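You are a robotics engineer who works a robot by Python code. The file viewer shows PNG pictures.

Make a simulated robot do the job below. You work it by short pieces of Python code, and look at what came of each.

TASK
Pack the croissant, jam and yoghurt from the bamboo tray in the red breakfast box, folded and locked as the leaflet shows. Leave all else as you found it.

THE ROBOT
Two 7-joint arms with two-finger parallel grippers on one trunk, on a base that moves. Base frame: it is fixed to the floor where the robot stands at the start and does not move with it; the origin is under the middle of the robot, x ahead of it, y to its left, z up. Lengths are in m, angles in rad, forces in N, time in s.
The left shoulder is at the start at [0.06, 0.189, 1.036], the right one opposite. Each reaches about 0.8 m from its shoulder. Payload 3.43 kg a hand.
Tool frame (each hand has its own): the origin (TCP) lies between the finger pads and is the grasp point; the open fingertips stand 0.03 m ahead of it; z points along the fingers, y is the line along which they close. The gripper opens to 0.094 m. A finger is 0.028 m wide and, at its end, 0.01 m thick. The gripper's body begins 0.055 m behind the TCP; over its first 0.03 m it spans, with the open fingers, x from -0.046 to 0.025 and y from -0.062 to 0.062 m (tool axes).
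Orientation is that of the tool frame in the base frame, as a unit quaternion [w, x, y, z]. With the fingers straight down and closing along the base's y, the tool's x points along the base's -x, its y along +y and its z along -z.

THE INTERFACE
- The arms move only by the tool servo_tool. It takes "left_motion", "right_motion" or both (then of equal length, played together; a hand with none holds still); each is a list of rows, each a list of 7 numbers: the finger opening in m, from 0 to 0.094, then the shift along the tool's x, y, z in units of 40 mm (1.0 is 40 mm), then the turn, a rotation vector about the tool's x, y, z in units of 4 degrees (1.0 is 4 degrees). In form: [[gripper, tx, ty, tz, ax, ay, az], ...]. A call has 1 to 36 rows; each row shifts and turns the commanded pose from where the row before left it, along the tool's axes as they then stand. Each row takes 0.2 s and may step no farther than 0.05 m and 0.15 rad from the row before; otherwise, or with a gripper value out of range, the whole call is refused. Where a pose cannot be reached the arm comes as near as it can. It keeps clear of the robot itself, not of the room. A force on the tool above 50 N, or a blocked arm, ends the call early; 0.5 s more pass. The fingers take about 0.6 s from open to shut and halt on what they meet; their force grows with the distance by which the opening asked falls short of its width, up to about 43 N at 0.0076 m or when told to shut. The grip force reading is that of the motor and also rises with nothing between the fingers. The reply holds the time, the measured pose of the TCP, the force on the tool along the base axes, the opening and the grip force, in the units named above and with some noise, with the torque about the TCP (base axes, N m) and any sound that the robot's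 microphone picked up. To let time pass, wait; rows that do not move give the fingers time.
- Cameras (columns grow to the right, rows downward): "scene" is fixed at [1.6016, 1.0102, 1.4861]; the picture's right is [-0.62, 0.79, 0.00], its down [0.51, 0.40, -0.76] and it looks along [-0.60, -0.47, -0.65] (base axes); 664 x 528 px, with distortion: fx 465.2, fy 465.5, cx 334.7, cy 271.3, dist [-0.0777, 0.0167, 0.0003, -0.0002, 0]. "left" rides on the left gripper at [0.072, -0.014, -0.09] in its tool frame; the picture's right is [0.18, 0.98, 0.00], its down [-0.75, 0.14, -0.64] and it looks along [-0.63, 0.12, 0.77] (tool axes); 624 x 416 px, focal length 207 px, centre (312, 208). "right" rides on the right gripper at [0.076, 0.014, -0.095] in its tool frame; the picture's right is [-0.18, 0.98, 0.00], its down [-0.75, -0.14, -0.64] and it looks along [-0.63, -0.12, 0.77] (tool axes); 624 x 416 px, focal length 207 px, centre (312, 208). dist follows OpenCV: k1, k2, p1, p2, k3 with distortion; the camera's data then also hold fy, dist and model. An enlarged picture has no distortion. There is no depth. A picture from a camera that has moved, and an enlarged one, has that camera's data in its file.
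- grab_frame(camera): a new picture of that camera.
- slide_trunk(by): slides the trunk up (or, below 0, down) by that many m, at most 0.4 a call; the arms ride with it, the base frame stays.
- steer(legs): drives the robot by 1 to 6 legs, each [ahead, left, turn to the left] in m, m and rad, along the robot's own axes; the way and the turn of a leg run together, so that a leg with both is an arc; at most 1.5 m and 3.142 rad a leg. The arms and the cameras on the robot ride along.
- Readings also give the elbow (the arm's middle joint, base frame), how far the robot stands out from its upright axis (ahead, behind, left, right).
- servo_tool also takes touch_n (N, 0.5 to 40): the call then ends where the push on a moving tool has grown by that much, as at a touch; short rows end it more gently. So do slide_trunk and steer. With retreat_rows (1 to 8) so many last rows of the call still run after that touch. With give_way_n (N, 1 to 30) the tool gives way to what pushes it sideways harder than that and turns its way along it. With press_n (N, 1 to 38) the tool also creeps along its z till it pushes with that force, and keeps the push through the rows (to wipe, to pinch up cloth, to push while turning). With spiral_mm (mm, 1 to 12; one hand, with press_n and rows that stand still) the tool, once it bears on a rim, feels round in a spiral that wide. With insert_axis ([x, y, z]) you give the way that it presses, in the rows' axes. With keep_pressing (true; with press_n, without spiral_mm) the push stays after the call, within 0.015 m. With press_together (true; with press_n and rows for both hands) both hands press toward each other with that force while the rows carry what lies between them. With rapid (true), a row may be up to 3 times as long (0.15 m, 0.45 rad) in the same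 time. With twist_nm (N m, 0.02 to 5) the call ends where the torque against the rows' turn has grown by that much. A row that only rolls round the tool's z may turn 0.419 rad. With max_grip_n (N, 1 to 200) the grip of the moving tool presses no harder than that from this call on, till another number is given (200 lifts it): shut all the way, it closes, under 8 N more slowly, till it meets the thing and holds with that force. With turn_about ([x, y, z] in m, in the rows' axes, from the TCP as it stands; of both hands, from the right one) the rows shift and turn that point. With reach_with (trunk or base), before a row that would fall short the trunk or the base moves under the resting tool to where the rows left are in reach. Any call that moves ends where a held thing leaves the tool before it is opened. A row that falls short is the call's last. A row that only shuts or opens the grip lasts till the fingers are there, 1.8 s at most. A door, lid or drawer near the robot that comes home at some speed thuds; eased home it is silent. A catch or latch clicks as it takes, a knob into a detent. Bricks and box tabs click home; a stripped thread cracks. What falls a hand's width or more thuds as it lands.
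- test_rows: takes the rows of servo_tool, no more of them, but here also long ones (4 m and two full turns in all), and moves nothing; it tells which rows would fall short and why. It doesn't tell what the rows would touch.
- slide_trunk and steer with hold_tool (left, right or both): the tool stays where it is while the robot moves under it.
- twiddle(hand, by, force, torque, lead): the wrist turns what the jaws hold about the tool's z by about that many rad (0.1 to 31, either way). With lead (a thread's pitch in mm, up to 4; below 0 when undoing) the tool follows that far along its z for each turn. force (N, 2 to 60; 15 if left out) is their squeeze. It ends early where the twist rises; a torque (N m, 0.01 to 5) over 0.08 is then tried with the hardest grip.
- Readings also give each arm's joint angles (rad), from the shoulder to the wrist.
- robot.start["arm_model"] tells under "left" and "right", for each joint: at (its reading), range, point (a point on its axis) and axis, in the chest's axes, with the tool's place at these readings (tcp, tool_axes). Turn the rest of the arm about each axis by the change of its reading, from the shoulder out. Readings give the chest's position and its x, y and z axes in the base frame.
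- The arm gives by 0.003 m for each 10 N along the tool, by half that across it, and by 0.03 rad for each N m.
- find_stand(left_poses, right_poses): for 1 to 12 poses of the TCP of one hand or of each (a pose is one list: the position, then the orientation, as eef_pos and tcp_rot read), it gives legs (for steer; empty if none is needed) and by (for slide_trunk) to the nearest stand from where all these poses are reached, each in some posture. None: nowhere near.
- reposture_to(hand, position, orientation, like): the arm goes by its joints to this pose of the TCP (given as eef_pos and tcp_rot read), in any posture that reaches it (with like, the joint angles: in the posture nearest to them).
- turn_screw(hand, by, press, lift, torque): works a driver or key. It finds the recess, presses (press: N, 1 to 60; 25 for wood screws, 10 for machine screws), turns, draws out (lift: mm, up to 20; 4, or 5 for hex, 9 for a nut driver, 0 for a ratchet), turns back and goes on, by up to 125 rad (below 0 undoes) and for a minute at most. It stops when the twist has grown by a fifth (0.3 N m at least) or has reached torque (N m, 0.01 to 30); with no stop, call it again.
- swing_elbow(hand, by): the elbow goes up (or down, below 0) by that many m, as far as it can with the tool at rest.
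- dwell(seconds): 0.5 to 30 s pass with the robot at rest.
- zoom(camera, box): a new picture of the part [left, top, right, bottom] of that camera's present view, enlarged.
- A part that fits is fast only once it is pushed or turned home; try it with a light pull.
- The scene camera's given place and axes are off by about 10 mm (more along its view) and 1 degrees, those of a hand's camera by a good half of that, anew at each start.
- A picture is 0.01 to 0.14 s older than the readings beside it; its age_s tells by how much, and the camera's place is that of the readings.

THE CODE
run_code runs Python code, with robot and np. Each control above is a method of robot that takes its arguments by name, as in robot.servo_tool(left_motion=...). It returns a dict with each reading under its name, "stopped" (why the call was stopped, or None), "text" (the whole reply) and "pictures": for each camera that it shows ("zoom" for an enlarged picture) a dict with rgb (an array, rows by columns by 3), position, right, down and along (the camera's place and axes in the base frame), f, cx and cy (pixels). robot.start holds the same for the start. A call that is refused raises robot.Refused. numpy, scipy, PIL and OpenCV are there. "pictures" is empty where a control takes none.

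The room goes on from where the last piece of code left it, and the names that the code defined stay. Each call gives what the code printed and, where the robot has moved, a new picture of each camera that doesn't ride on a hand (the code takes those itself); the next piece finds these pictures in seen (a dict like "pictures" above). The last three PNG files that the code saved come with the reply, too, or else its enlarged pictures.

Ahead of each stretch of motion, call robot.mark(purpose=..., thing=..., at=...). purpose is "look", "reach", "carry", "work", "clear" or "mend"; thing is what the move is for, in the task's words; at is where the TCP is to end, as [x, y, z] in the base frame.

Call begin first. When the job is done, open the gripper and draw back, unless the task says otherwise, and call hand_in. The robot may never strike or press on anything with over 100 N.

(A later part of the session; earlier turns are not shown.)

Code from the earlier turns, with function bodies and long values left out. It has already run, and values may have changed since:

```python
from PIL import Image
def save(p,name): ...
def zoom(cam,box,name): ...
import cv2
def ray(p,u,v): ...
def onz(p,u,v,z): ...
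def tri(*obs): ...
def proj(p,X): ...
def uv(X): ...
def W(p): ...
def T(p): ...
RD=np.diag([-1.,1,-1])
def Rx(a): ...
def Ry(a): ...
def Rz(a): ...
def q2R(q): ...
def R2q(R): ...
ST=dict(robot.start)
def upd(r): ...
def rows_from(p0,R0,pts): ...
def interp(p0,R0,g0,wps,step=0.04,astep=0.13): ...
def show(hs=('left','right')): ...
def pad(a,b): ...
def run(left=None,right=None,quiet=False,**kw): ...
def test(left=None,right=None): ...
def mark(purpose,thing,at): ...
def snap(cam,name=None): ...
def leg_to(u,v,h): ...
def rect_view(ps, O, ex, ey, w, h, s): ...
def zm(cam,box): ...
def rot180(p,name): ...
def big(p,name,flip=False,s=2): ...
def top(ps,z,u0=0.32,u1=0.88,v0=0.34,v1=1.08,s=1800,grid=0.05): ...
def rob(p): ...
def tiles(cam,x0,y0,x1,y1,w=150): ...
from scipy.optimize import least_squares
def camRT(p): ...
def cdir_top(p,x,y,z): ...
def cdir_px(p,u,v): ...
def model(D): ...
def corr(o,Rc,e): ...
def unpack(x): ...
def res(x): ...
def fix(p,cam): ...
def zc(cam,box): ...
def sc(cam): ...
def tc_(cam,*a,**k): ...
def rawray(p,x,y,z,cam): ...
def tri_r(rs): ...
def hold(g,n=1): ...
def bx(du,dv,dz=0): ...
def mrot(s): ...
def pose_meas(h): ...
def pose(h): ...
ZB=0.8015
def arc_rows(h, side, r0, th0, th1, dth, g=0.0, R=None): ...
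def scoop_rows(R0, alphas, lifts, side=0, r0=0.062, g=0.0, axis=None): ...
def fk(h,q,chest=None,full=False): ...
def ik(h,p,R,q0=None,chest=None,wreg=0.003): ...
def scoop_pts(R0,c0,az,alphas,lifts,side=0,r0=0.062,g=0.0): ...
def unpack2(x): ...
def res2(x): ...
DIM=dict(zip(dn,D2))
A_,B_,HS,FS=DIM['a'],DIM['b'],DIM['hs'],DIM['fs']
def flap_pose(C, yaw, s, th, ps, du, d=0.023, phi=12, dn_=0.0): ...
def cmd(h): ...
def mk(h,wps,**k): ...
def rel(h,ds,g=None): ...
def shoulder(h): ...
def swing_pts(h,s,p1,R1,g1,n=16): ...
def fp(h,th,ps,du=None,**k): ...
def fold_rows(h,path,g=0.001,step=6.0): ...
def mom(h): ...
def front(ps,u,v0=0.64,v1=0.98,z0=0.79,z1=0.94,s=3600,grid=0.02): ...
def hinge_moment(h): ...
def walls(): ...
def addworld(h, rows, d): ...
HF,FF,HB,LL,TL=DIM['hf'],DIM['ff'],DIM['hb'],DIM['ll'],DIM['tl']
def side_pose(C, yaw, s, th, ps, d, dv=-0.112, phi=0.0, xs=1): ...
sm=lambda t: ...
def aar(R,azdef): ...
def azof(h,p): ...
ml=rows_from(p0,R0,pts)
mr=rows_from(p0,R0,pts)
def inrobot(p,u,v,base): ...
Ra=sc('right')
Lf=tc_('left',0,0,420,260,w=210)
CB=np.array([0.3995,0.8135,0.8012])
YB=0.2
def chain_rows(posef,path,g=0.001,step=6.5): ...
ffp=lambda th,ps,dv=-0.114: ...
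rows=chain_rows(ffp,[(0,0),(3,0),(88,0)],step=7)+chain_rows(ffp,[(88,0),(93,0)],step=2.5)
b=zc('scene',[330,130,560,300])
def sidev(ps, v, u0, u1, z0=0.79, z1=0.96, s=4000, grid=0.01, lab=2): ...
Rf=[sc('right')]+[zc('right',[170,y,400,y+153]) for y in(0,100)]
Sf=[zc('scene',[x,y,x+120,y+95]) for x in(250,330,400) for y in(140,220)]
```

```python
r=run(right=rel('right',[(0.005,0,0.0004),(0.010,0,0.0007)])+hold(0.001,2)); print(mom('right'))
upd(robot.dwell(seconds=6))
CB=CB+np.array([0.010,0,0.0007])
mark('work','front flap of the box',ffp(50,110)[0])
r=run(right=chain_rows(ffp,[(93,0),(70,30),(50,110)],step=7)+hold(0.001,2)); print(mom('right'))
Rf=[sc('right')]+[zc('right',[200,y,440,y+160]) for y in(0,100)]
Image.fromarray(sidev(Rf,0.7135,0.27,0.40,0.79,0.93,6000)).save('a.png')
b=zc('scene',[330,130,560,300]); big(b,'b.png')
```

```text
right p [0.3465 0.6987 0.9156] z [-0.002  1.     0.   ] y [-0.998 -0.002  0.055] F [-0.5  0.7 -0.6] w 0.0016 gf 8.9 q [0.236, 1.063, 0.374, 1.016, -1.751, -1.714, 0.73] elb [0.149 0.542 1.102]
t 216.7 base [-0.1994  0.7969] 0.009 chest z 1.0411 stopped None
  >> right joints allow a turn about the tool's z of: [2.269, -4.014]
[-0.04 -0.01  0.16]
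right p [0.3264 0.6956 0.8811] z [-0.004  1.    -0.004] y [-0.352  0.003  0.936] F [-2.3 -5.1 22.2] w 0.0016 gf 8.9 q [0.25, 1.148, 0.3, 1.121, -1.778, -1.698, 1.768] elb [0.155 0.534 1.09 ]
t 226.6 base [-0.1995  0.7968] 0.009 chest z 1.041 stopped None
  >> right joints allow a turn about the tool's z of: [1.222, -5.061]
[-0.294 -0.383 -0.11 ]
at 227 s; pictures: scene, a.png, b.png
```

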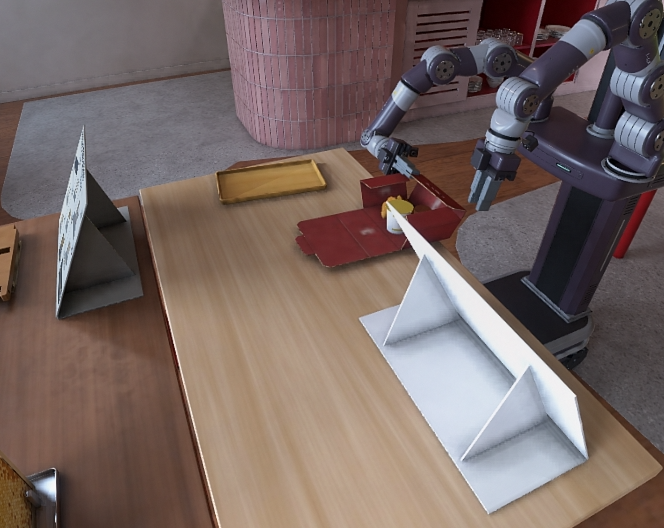

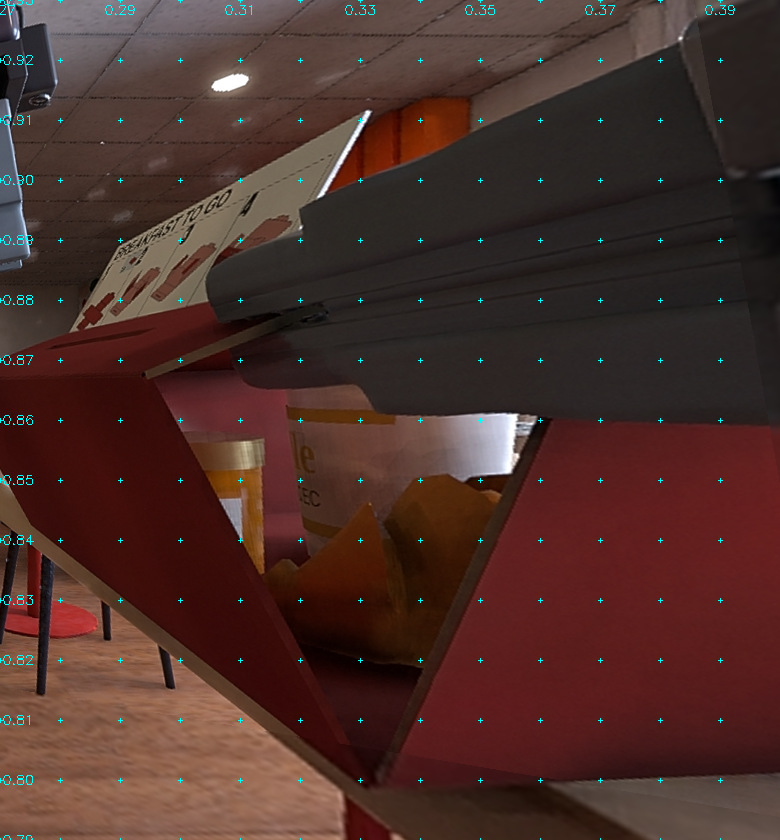

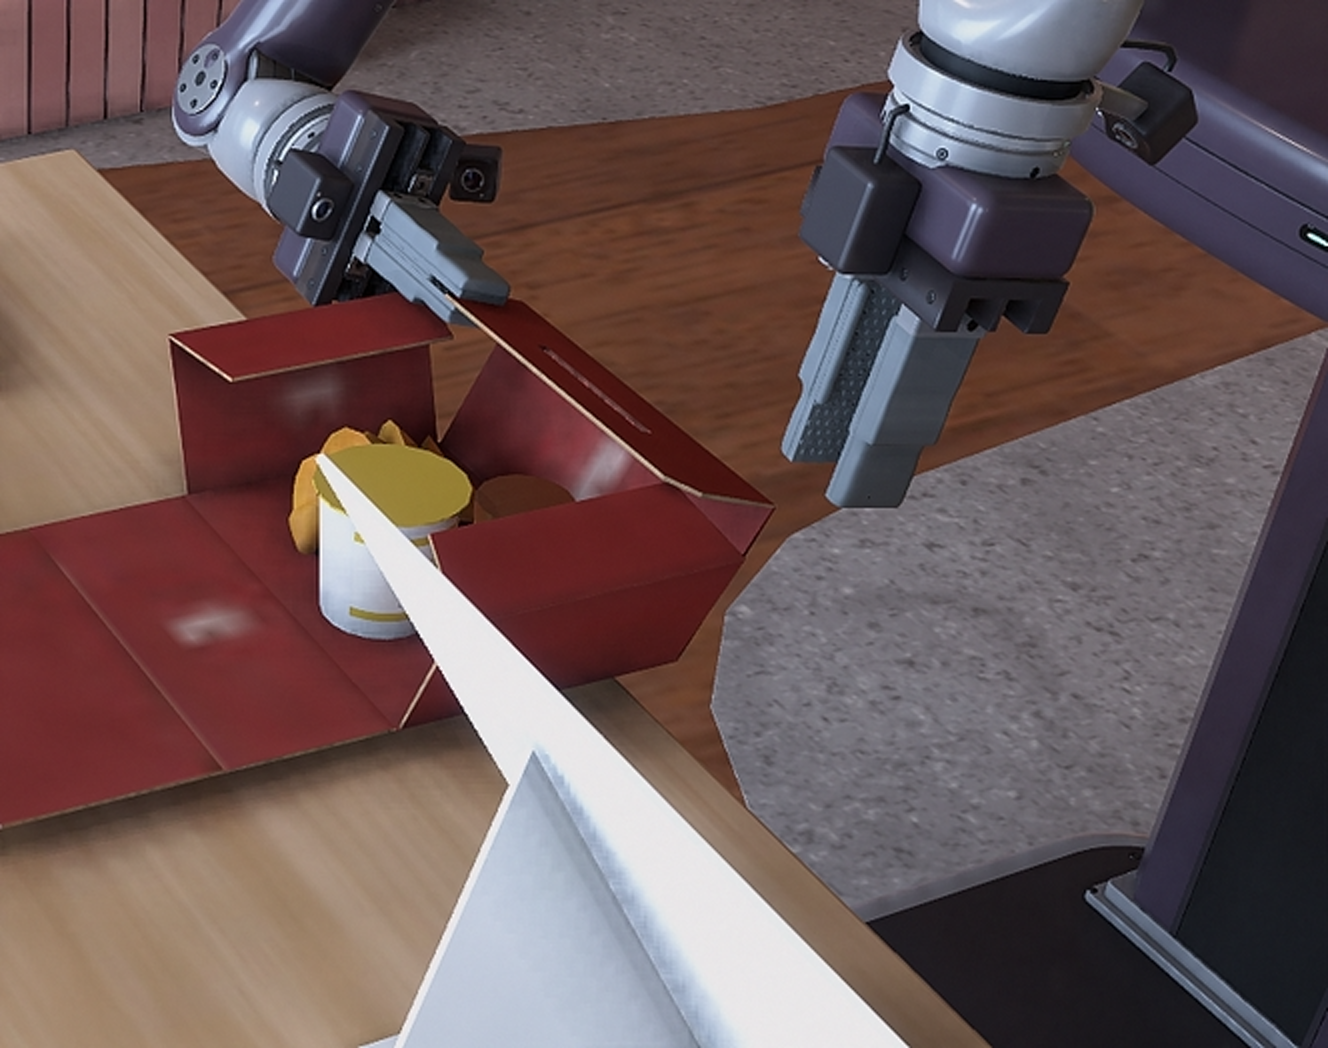

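```python
CB=np.array([0.4013,0.8135,0.8019])
ffp=lambda th,ps,dv=-0.1155: side_pose(CB,YB,-1,th,ps,0.0348,dv=dv)
mark('mend','front flap of the box',ffp(42,108)[0])
r=run(right=mk('right',[(*ffp(61,92),0.001,0.004)],astep=0.05)+hold(0.001,2)); print(mom('right'))
Rf=[sc('right')]+[zc('right',[200,y,440,y+160]) for y in(0,100)]
Image.fromarray(sidev(Rf,0.7135,0.27,0.40,0.79,0.93,6000)).save('a.png')
b=zc('scene',[330,130,560,300]); big(b,'b.png')
```

```text
right p [0.3242 0.6968 0.8849] z [-0.005  1.     0.002] y [-0.444 -0.004  0.896] F [-1.  -0.3  1.5] w 0.0016 gf 8.7 q [0.248, 1.119, 0.323, 1.14, -1.777, -1.7, 1.656] elb [0.155 0.533 1.096]
t 227.7 base [-0.1994  0.7969] 0.009 chest z 1.0398 stopped None
  >> right joints allow a turn about the tool's z of: [1.396, -4.887]
[-0.071 -0.038  0.05 ]
at 228 s; pictures: scene, a.png, b.png
```

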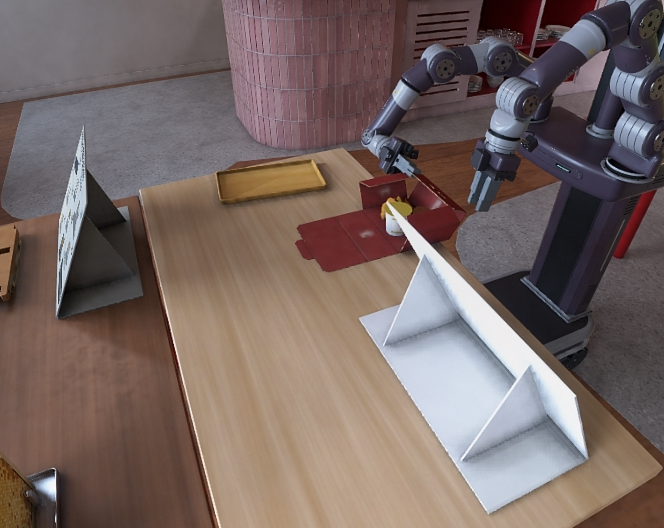

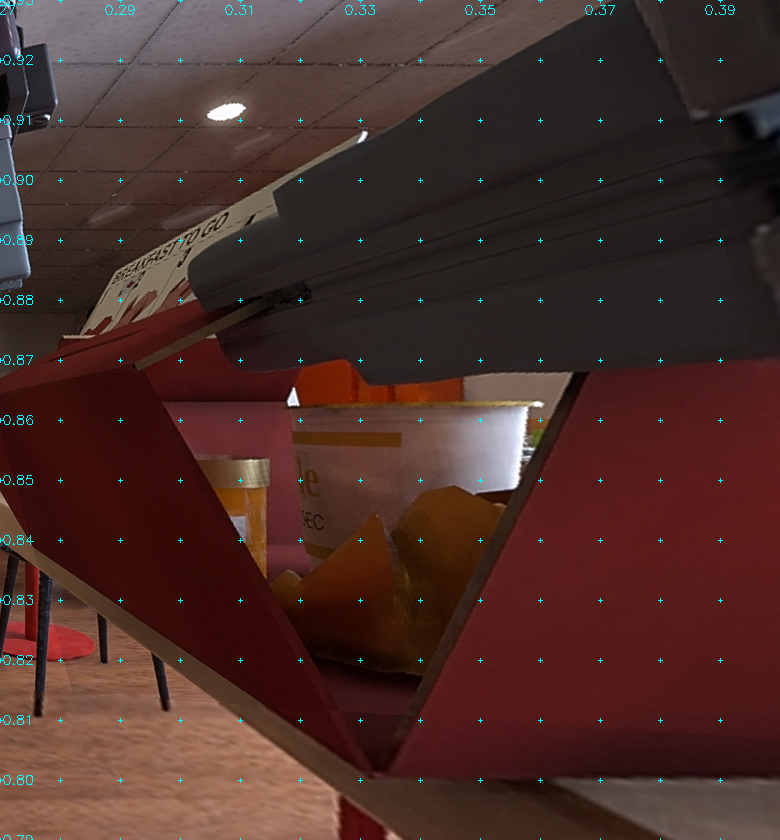

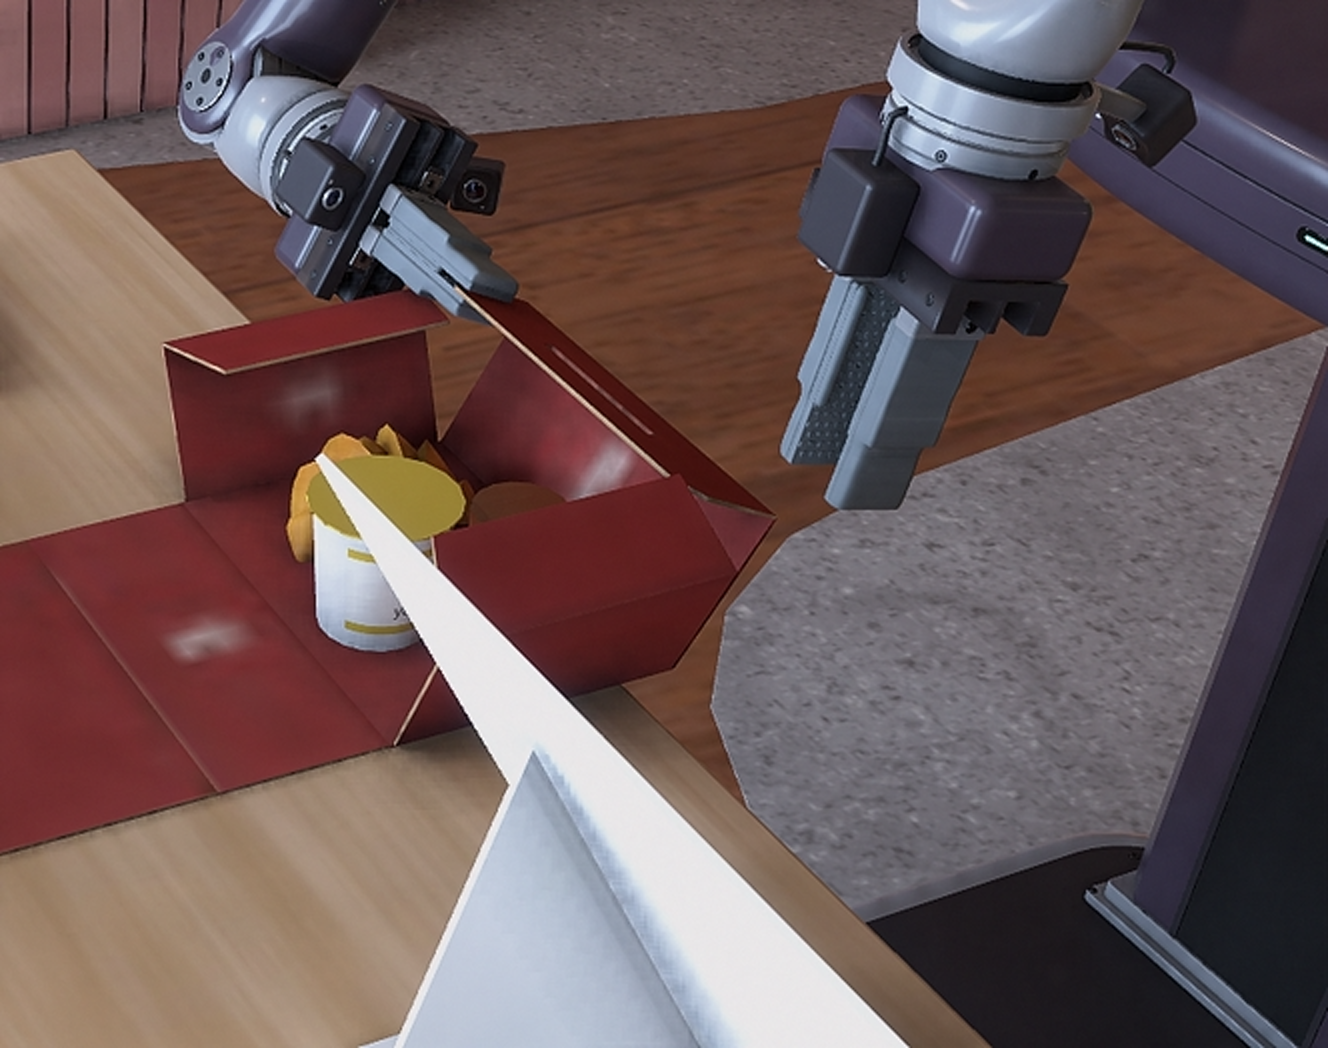

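```python
mark('work','front flap of the box',ffp(42,109)[0])
r=run(right=chain_rows(ffp,[(61,92),(51,95),(42,109)],step=4)+hold(0.001,2)); print(mom('right'))
Rf=[sc('right')]+[zc('right',[200,y,440,y+160]) for y in(0,100)]
Image.fromarray(sidev(Rf,0.7135,0.25,0.38,0.79,0.93,6000)).save('a.png')
if np.linalg.norm(ST['right_contact_force'])<5: upd(robot.dwell(seconds=7))
```

```text
right p [0.3023 0.6999 0.8684] z [0.001 1.    0.005] y [-0.474 -0.004  0.88 ] F [-1.7 -0.8  2.6] w 0.0016 gf 8.8 q [0.257, 1.096, 0.379, 1.197, -1.789, -1.684, 1.534] elb [0.151 0.531 1.093]
t 229.6 base [-0.1995  0.7969] 0.009 chest z 1.0399 stopped None
  >> right joints allow a turn about the tool's z of: [1.396, -4.712]
[ 0.022  0.023 -0.01 ]
at 237 s; pictures: scene, a.png
```

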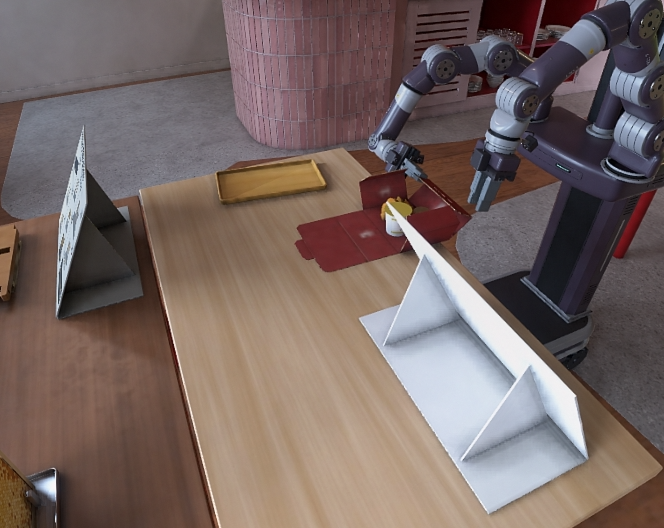

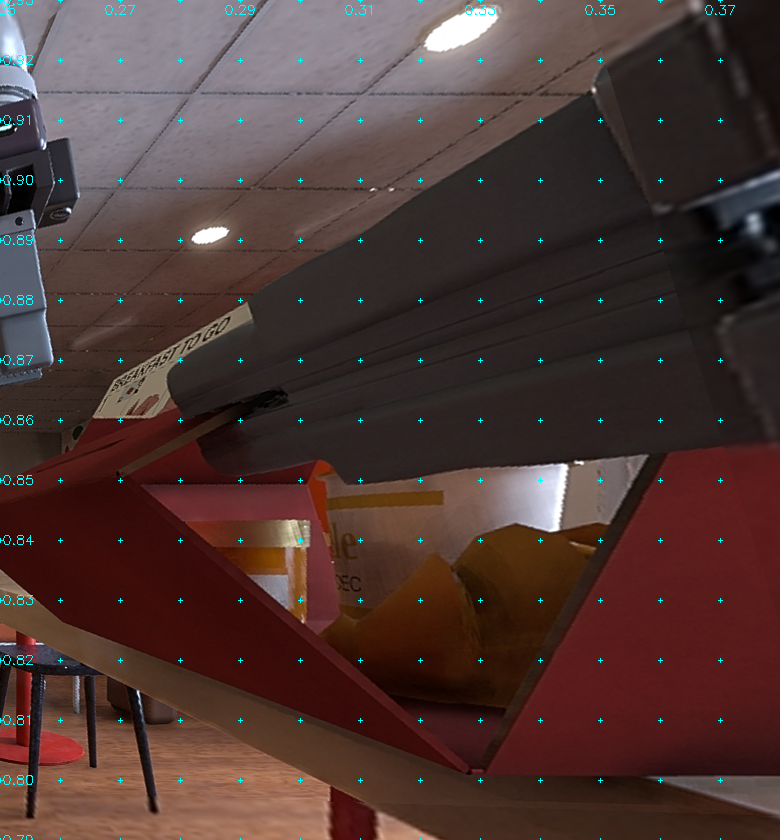

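```python
CB=np.array([0.398,0.8135,0.8012])
mark('clear','front flap of the box',ffp(41,63,dv=-0.15)[0])
rows=chain_rows(ffp,[(41,110),(41,63)],step=7); rows[-1][0]=0.008
p,R=ffp(41,63); rows+=rows_from(p,R,[(p+np.array([0,-0.001,0]),R,0.022),(p+np.array([0,-0.014,0]),R,0.03),(p+np.array([0,-0.036,0]),R,0.03)])
r=run(right=rows,max_grip_n=20)
Rf=[sc('right')]+[zc('right',[200,y,440,y+160]) for y in(0,100)]
Image.fromarray(sidev(Rf,0.7135,0.23,0.38,0.79,0.93,6000)).save('a.png')
b=zc('scene',[330,130,560,300]); big(b,'b.png')
```

```text
right p [0.2792 0.6625 0.8853] z [-0.003  1.     0.   ] y [-0.967 -0.003  0.254] F [ 0.8 -0.2  0.4] w 0.0299 gf 0.0 q [0.349, 0.969, 0.499, 1.208, -1.876, -1.723, 0.698] elb [0.134 0.511 1.114]
t 239.2 base [-0.1994  0.7969] 0.009 chest z 1.0399 stopped None
  >> right joints allow a turn about the tool's z of: [2.269, -3.84]
at 239 s; pictures: scene, a.png, b.png
```

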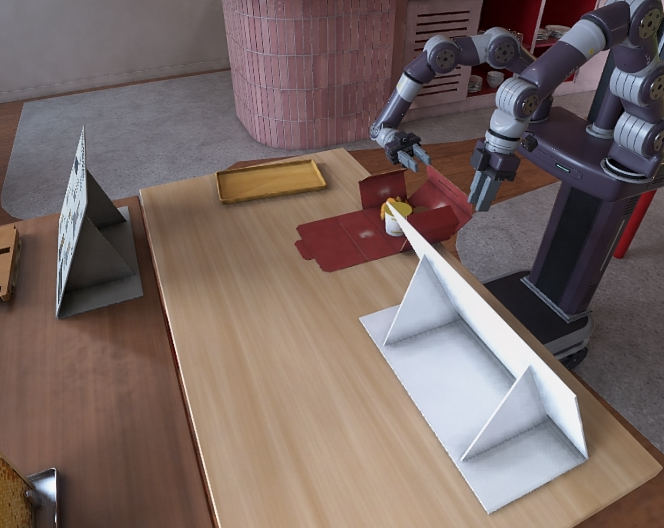

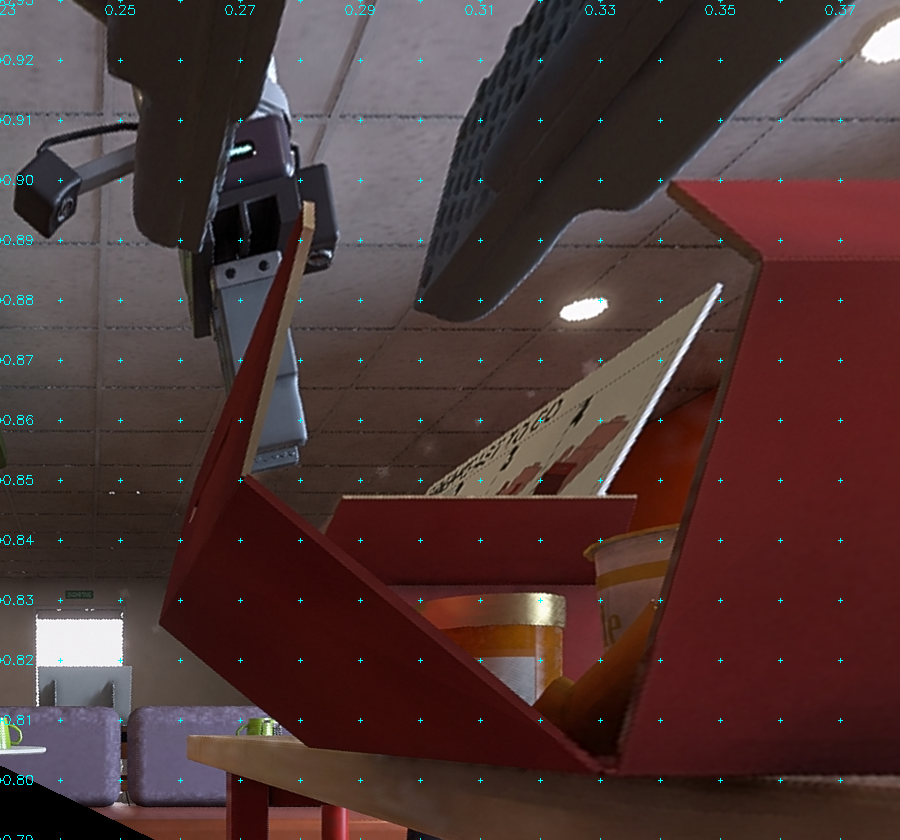

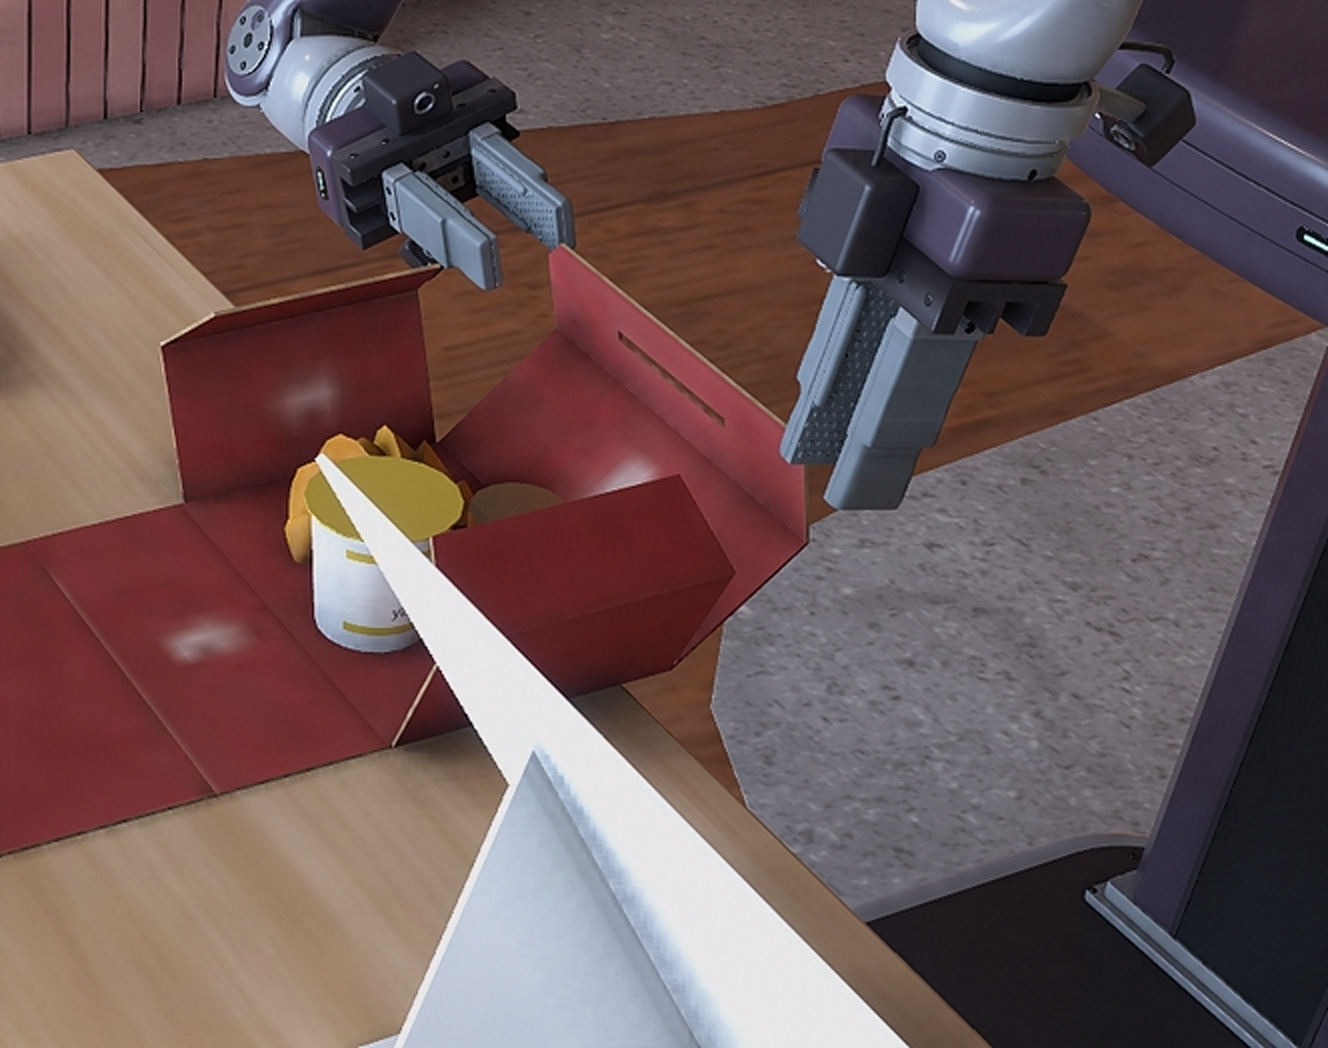

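```python
def boxpts(P):
    # P: dict cu,cv,yaw, tL,pL,tR,pR,tF,pF,tB,pB,xB
    a,b=A_,B_; c=DIM['c']; ts=DIM['ts']; tw=DIM['tw']; tc=DIM['tc']; M={}; rad=np.radians
    for s,k in((1,'L'),(-1,'R')):
        e=lambda t:np.array([0,s*np.cos(rad(t)),np.sin(rad(t))]); t,p=P['t'+k],P['p'+k]
        for su,kk in((1,'B'),(-1,'F')):
            M[kk+k]=np.array([su*a,s*b,0.]); cr=np.array([su*(a-0.0015),s*b,0])+HS*e(t); M['cr'+kk+k]=cr
            M['tip'+kk+k]=np.array([su*ts,s*b,0])+HS*e(t)+FS*e(t+p)
        e=lambda t:np.array([-np.cos(rad(t)),0,np.sin(rad(t))]); t,p=P['tF'],P['pF']
        cr=np.array([-a,0,0])+HF*e(t); V=np.array([0,s,0.])
        M['ffc'+k]=cr+b*V; M['ff1'+k]=cr+b*V+(FF-c)*e(t+p); M['ff2'+k]=cr+(b-c)*V+FF*e(t+p)
        M['sl1'+k]=cr+0.0416*V+0.0263*e(t+p); M['sl2'+k]=cr+0.0416*V+0.032*e(t+p)
        e=lambda t:np.array([np.cos(rad(t)),0,np.sin(rad(t))]); t,p,x=P['tB'],P['pB'],P['xB']
        cr=np.array([a,0,0])+HB*e(t); en=cr+LL*e(t+p)
        M['lidc'+k]=cr+b*V; M['lid1'+k]=cr+b*V+(LL-c)*e(t+p); M['lid2'+k]=en+(b-c)*V
        M['tabr'+k]=en+tw*V; M['tabs'+k]=en+tw*V+(TL-tc)*e(t+p+x); M['tabt'+k]=en+(tw-tc)*V+TL*e(t+p+x)
    C=np.array([P['cu'],P['cv'],0.8012]); Rr=Rz(P['yaw'])
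    return {k:C+Rr@v for k,v in M.items()}
EDG=[('FL','FR'),('BL','BR'),('ffcL','ffcR'),('ff2L','ff2R'),('lidcL','lidcR'),('lid2L','lid2R'),('tabtL','tabtR'),('sl1L','sl1R'),('sl2L','sl2R')]
for k in'LR':
    EDG+=[(a+k,b+k) for a,b in(('F','B'),('F','crF'),('B','crB'),('crF','crB'),('crF','tipF'),('crB','tipB'),('tipF','tipB'),('F','ffc'),('ffc','ff1'),('ff1','ff2'),('B','lidc'),('lidc','lid1'),('lid1','lid2'),('tabr','tabs'),('tabs','tabt'),('sl1','sl2'))]
def overlay(p,P,s=2,flip=False):
    im=cv2.resize(np.asarray(p['rgb']).astype(np.uint8),None,fx=s,fy=s,interpolation=cv2.INTER_CUBIC); M=boxpts(P)
    for a,b in EDG:
        X=[W(M[a]),W(M[b])]
        if min((x-p['position'])@p['along'] for x in X)<0.02: continue
        q=[tuple(int(round(c*s*16)) for c in proj(p,x)) for x in X]
        if max(abs(c) for z_ in q for c in z_)<2e6: cv2.line(im,q[0],q[1],(0,255,255),1,cv2.LINE_AA,4)
    return im[::-1,::-1] if flip else im
def fitbox(P,free,obs):
    def f(x):
        Q=dict(P); Q.update(zip(free,x)); M=boxpts(Q); r=[]
        for p,s,o in obs:
            for k,(u,v) in o.items():
                oo,d=ray(p,u/s,v/s); r+=list(np.cross(W(M[k])-oo,d))
        return np.array(r)*1000
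    s=least_squares(f,[P[k] for k in free],x_scale=[0.001 if k in('cu','cv') else 1 for k in free]); Q=dict(P); Q.update(zip(free,[float(x) for x in s.x]))
    print({k:round(v,4) for k,v in Q.items()},'rms mm',round(float(np.sqrt(np.mean(s.fun**2))),2)); return Q
BP=dict(cu=0.399,cv=0.8135,yaw=0.2,tL=72,pL=74,tR=74,pR=72,tF=40,pF=64,tB=0,pB=0,xB=0)
BP=fitbox(BP,['cu','cv','yaw','tL','pL','tR','pR','tF','pF'],[(b,2,dict(BR=(183,503),BL=(393,746),FL=(674,667),FR=(437,440),crBR=(162,344),tipBR=(213,312),tipFR=(438,265),crFL=(734,573),tipFL=(679,475),tipBL=(436,537),ffcL=(807,542),ffcR=(558,327),ff2R=(563,246),lidcL=(215,791)))])
Image.fromarray(overlay(b,BP)).save('b.png')
Image.fromarray(overlay(sc('left'),BP,2,True)).save('a.png')
```

```text
{'cu': 0.4015, 'cv': 0.8133, 'yaw': -0.0471, 'tL': 66.6393, 'pL': 72.0347, 'tR': 64.5028, 'pR': 72.7906, 'tF': 38.4652, 'pF': 66.3318, 'tB': 0, 'pB': 0, 'xB': 0} rms mm 0.61
at 239 s; pictures: b.png, a.png
```

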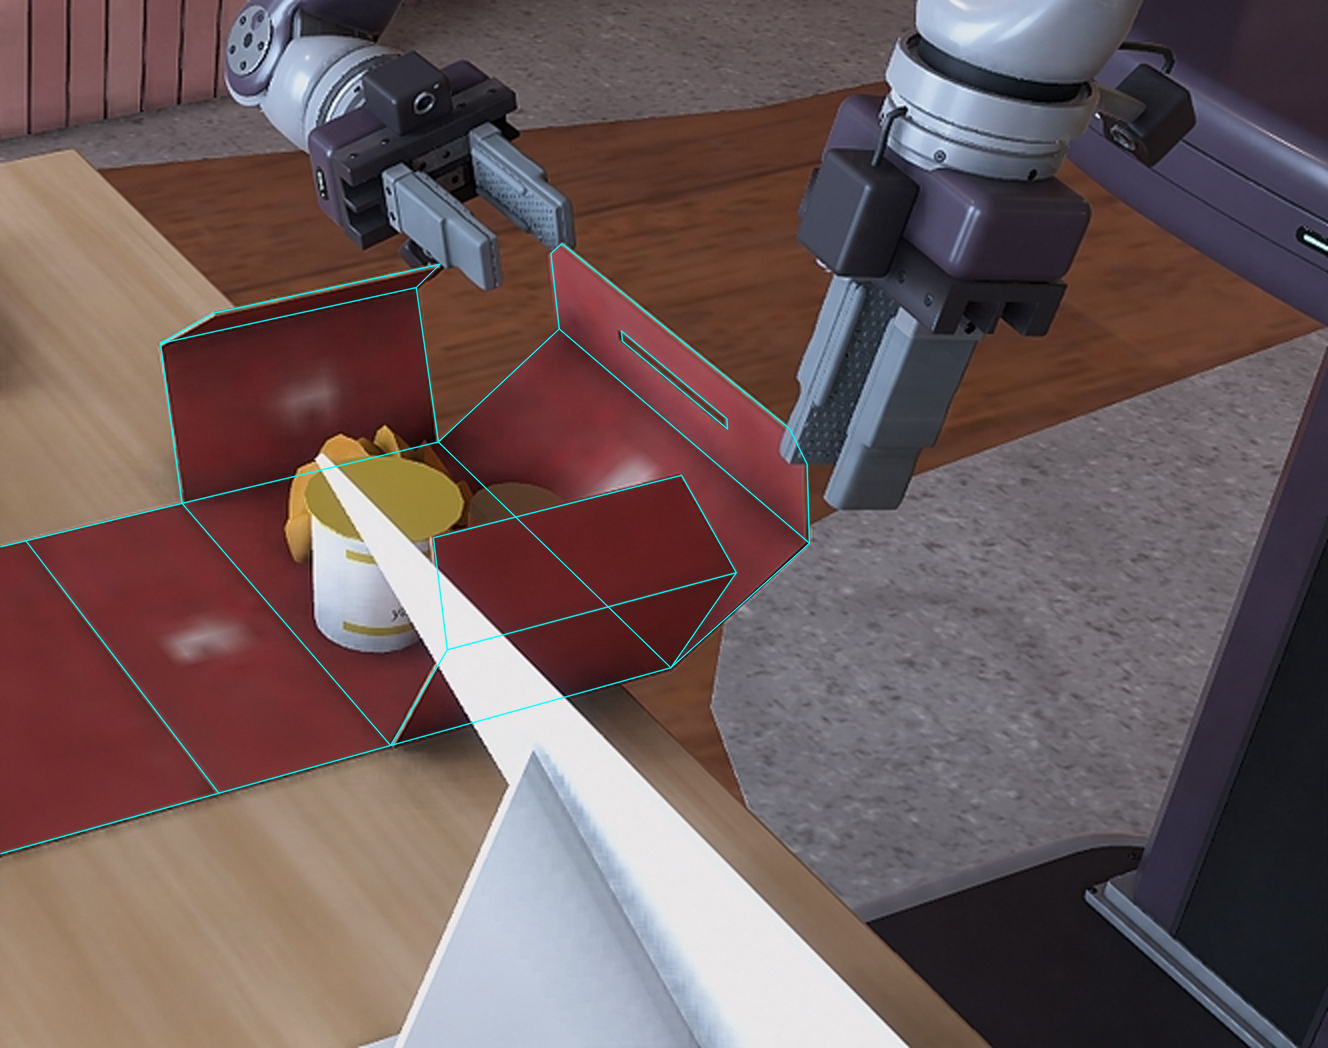

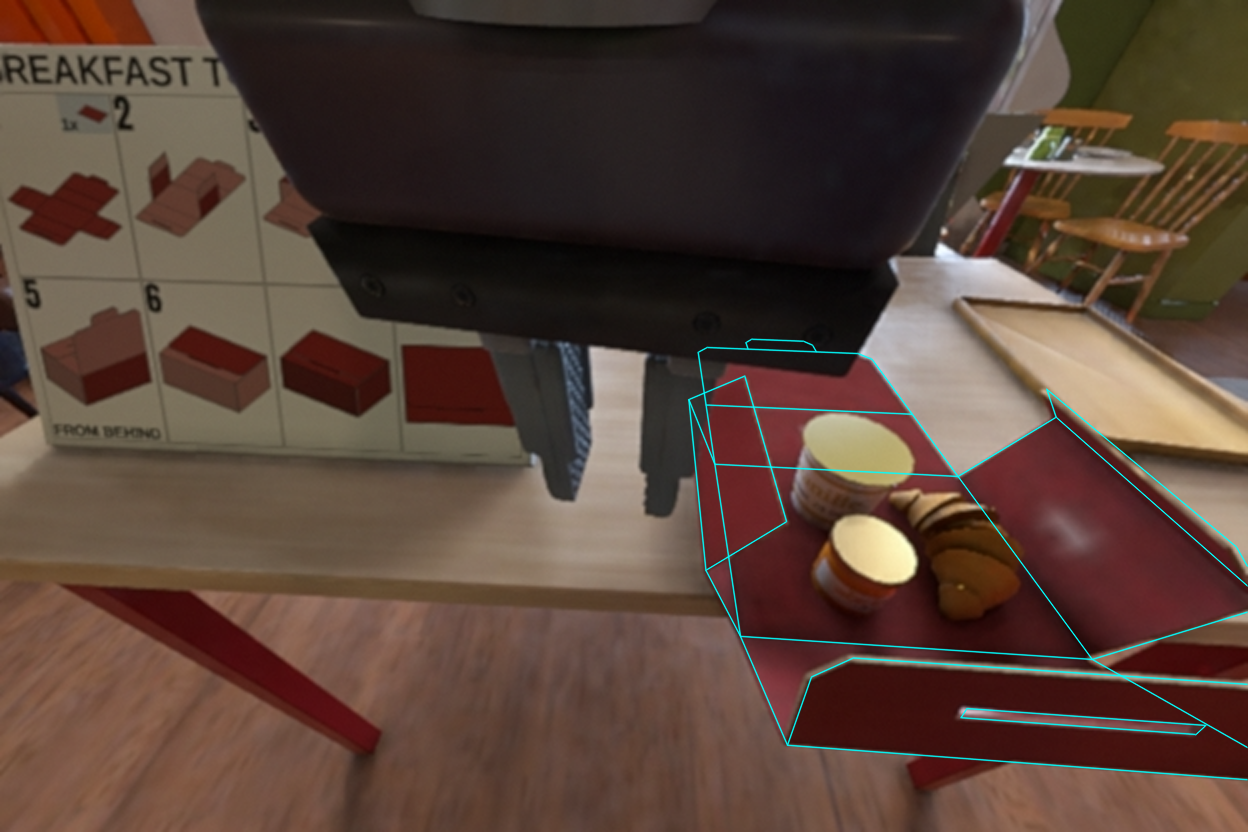

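```python
def side_R(ang):  # right hand along +v; x points against the direction at angle ang of the front chain
    return side_pose(CB,0,-1,ang,0,0)[1]
RS=side_R(140); RL=Ry(-12)@RD
mark('mend','side walls of the box',[0.368,0.701,0.869])
mr=mk('right',[([0.295,0.638,0.882],side_R(115),0.01,0.018),([0.368,0.64,0.869],RS,0.0,0.02),([0.368,0.701,0.869],RS,0.0,0.0125)])
ml=mk('left',[([0.35,0.98,0.93],RL,0.005,0.024),([0.382,0.968,0.887],RL,0.0,0.0145),([0.382,0.9045,0.887],RL,0.0,0.013)])
print(len(ml),len(mr)); test(ml,mr)
r=run(ml+hold(0,2),mr+hold(0,2))
b=zc('scene',[330,130,560,300]); big(b,'b.png')
```

```text
11 11
every row is in reach
left p [0.3837 0.9031 0.8877] z [ 0.211 -0.    -0.977] y [-0.001  1.    -0.001] F [-0.4 -0.   0.4] w 0.0002 gf 0.0 q [-0.176, 0.873, -0.105, 1.485, -0.056, 0.677, 0.208] elb [0.108 0.944 1.235]
right p [0.3708 0.7004 0.8686] z [0.006 1.    0.007] y [-0.643 -0.001  0.766] F [ 0.6 -0.8 -0.3] w 0.0 gf 27.7 q [0.222, 1.335, 0.204, 0.873, -1.723, -1.712, 1.59] elb [0.165 0.542 1.046]
t 241.9 base [-0.1994  0.7969] 0.009 chest z 1.0395 stopped None
  >> left joints allow a turn about the tool's z of: [3.142, -2.793]
  >> right joints allow a turn about the tool's z of: [1.396, -4.887]
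at 242 s; pictures: scene, b.png
```

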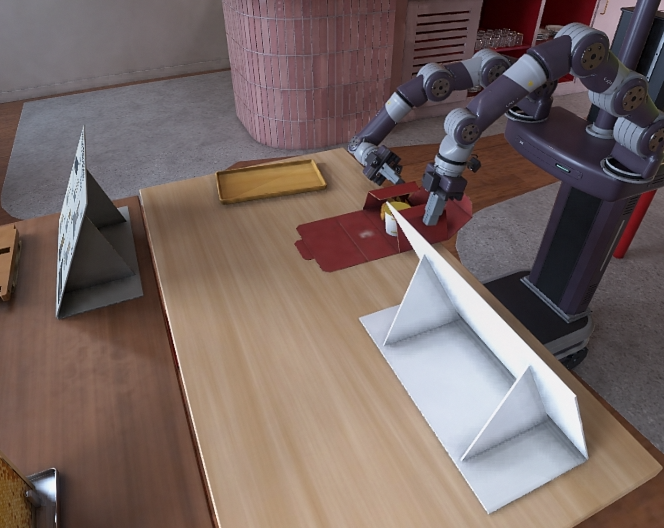

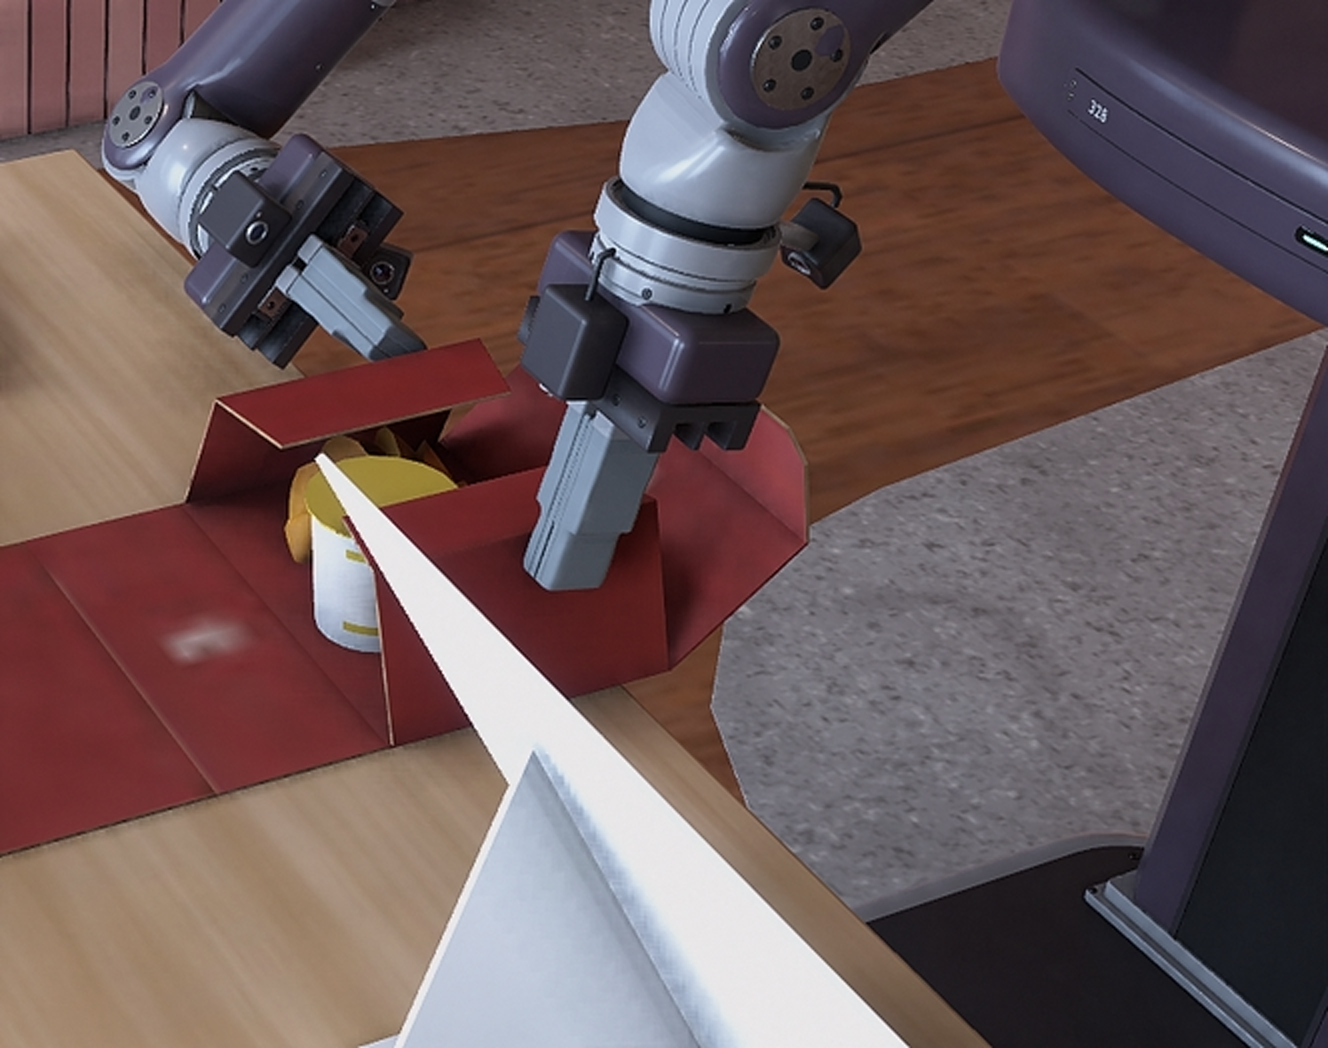

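```python
upd(robot.dwell(seconds=5))
mark('clear','side walls of the box',[0.345,0.64,0.88])
mr=mk('right',[([0.368,0.672,0.869],RS,0.0,0.01),([0.368,0.655,0.869],RS,0.0,0.006),([0.35,0.645,0.875],side_R(135),0.02,0.012)])
ml=mk('left',[([0.382,0.938,0.887],RL,0.0,0.012),([0.382,0.955,0.887],RL,0.0,0.006),([0.378,0.965,0.93],Ry(-8)@RD,0.02,0.022)])
r=run(ml,mr)
b=zc('scene',[330,130,560,300]); Image.fromarray(overlay(b,dict(BP,tL=73,tR=73))).save('b.png')
```

```text
left p [0.3772 0.9669 0.9291] z [ 0.134  0.002 -0.991] y [0.002 1.    0.002] F [ 0.4  0.7 -0.7] w 0.0199 gf 0.1 q [-0.047, 0.826, -0.134, 1.445, -0.009, 0.869, 0.042] elb [0.1   0.979 1.251]
right p [0.3493 0.6466 0.8761] z [-0.     1.    -0.008] y [-0.706  0.005  0.708] F [0.3 0.1 0.1] w 0.0198 gf 0.0 q [0.333, 1.276, 0.239, 0.915, -1.826, -1.775, 1.468] elb [0.153 0.51  1.061]
t 249.2 base [-0.1994  0.7969] 0.009 chest z 1.0395 stopped None
  >> left joints allow a turn about the tool's z of: [2.967, -2.967]
  >> right joints allow a turn about the tool's z of: [1.571, -4.712]
at 249 s; pictures: scene, b.png
```

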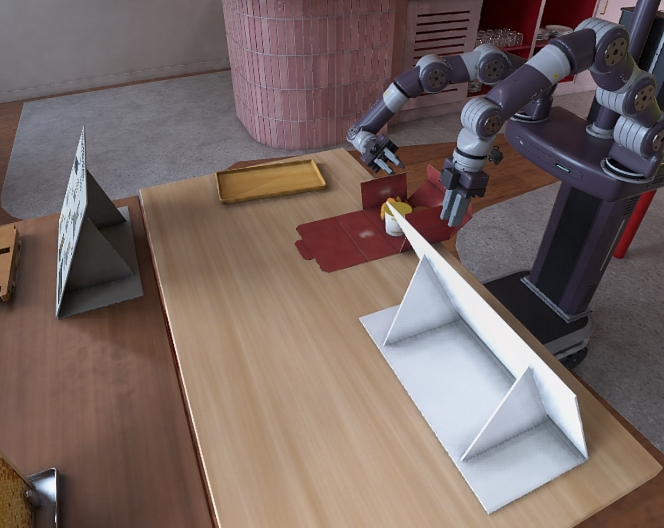

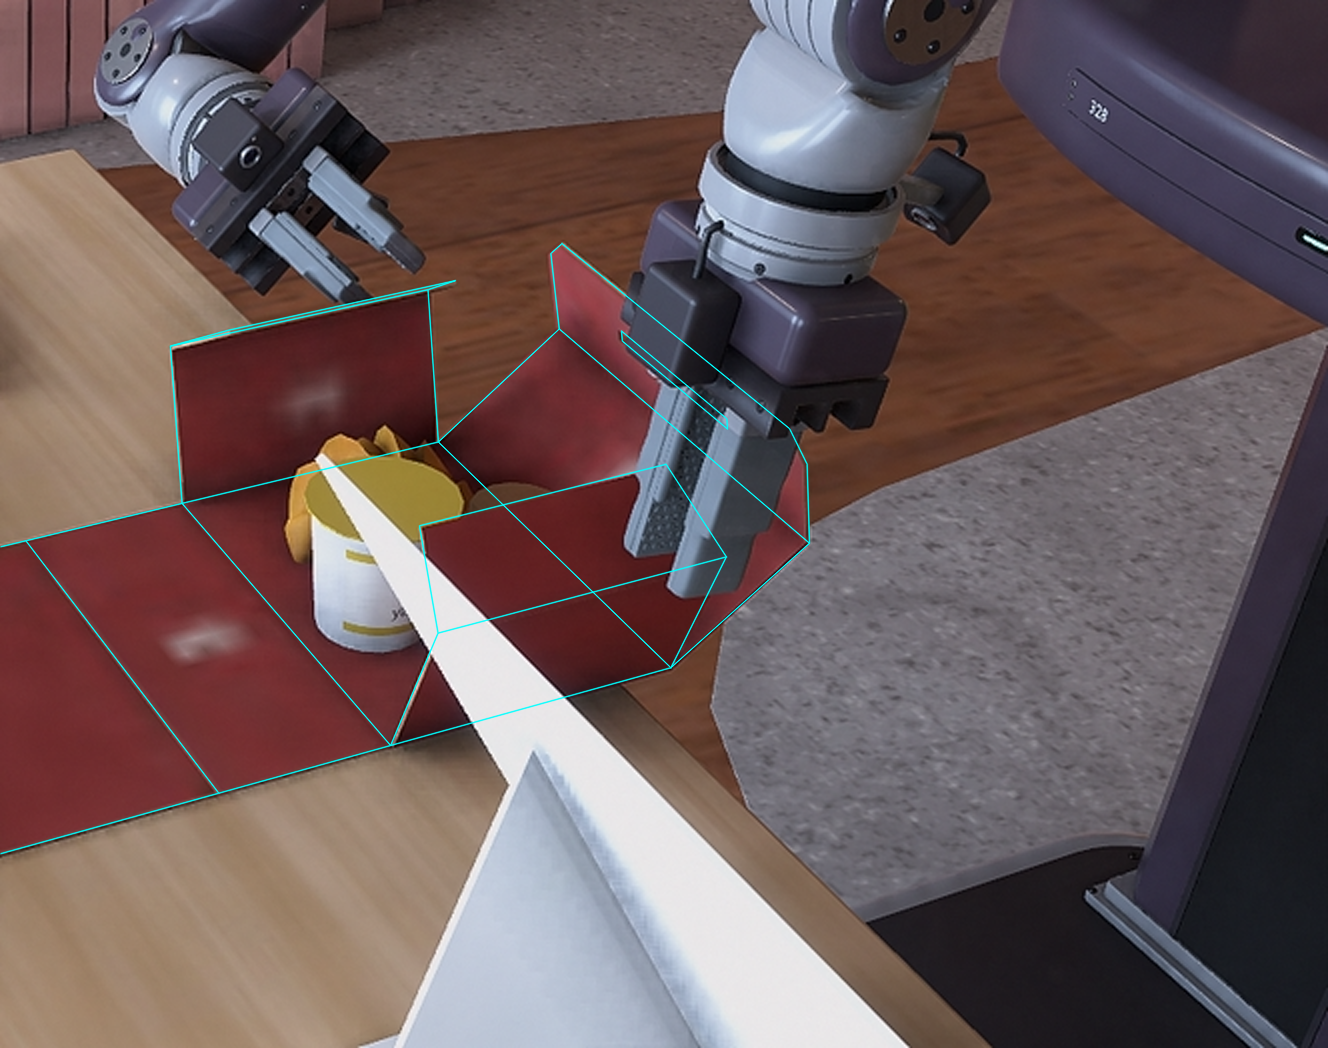

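```python
BP.update(tL=73,tR=73)
mark('reach','tab of the lid',[0.676,0.8135,0.83])
upd(robot.slide_trunk(by=0.12))
upd(robot.steer(legs=[leg_to(0.085,0.765,0.0)])); show()
La=sc('left'); Image.fromarray(overlay(La,BP,2,True)).save('a.png')
Lf=tc_('left',0,0,420,260,w=210)
Image.fromarray(top(Lf,ZB,0.56,0.72,0.69,0.94,5000,0.01)).save('b.png')
```

```text
left p [0.6615 0.9238 1.0478] z [ 0.133 -0.    -0.991] y [0.017 1.    0.002] F [-0.   0.4 -0.9] w 0.0199 gf 0.2 q [-0.049, 0.855, -0.192, 1.471, -0.009, 0.869, 0.044] elb [0.384 0.938 1.368]
right p [0.6284 0.6058 0.9955] z [ 0.014  1.    -0.008] y [-0.706  0.015  0.708] F [ 0.3 -0.3  1. ] w 0.0198 gf 0.2 q [0.332, 1.271, 0.251, 0.906, -1.826, -1.775, 1.471] elb [0.429 0.469 1.178]
t 253.7 base [0.0747 0.7605] -0.003 chest z 1.1608 stopped None
at 254 s; pictures: scene, a.png, b.png
```

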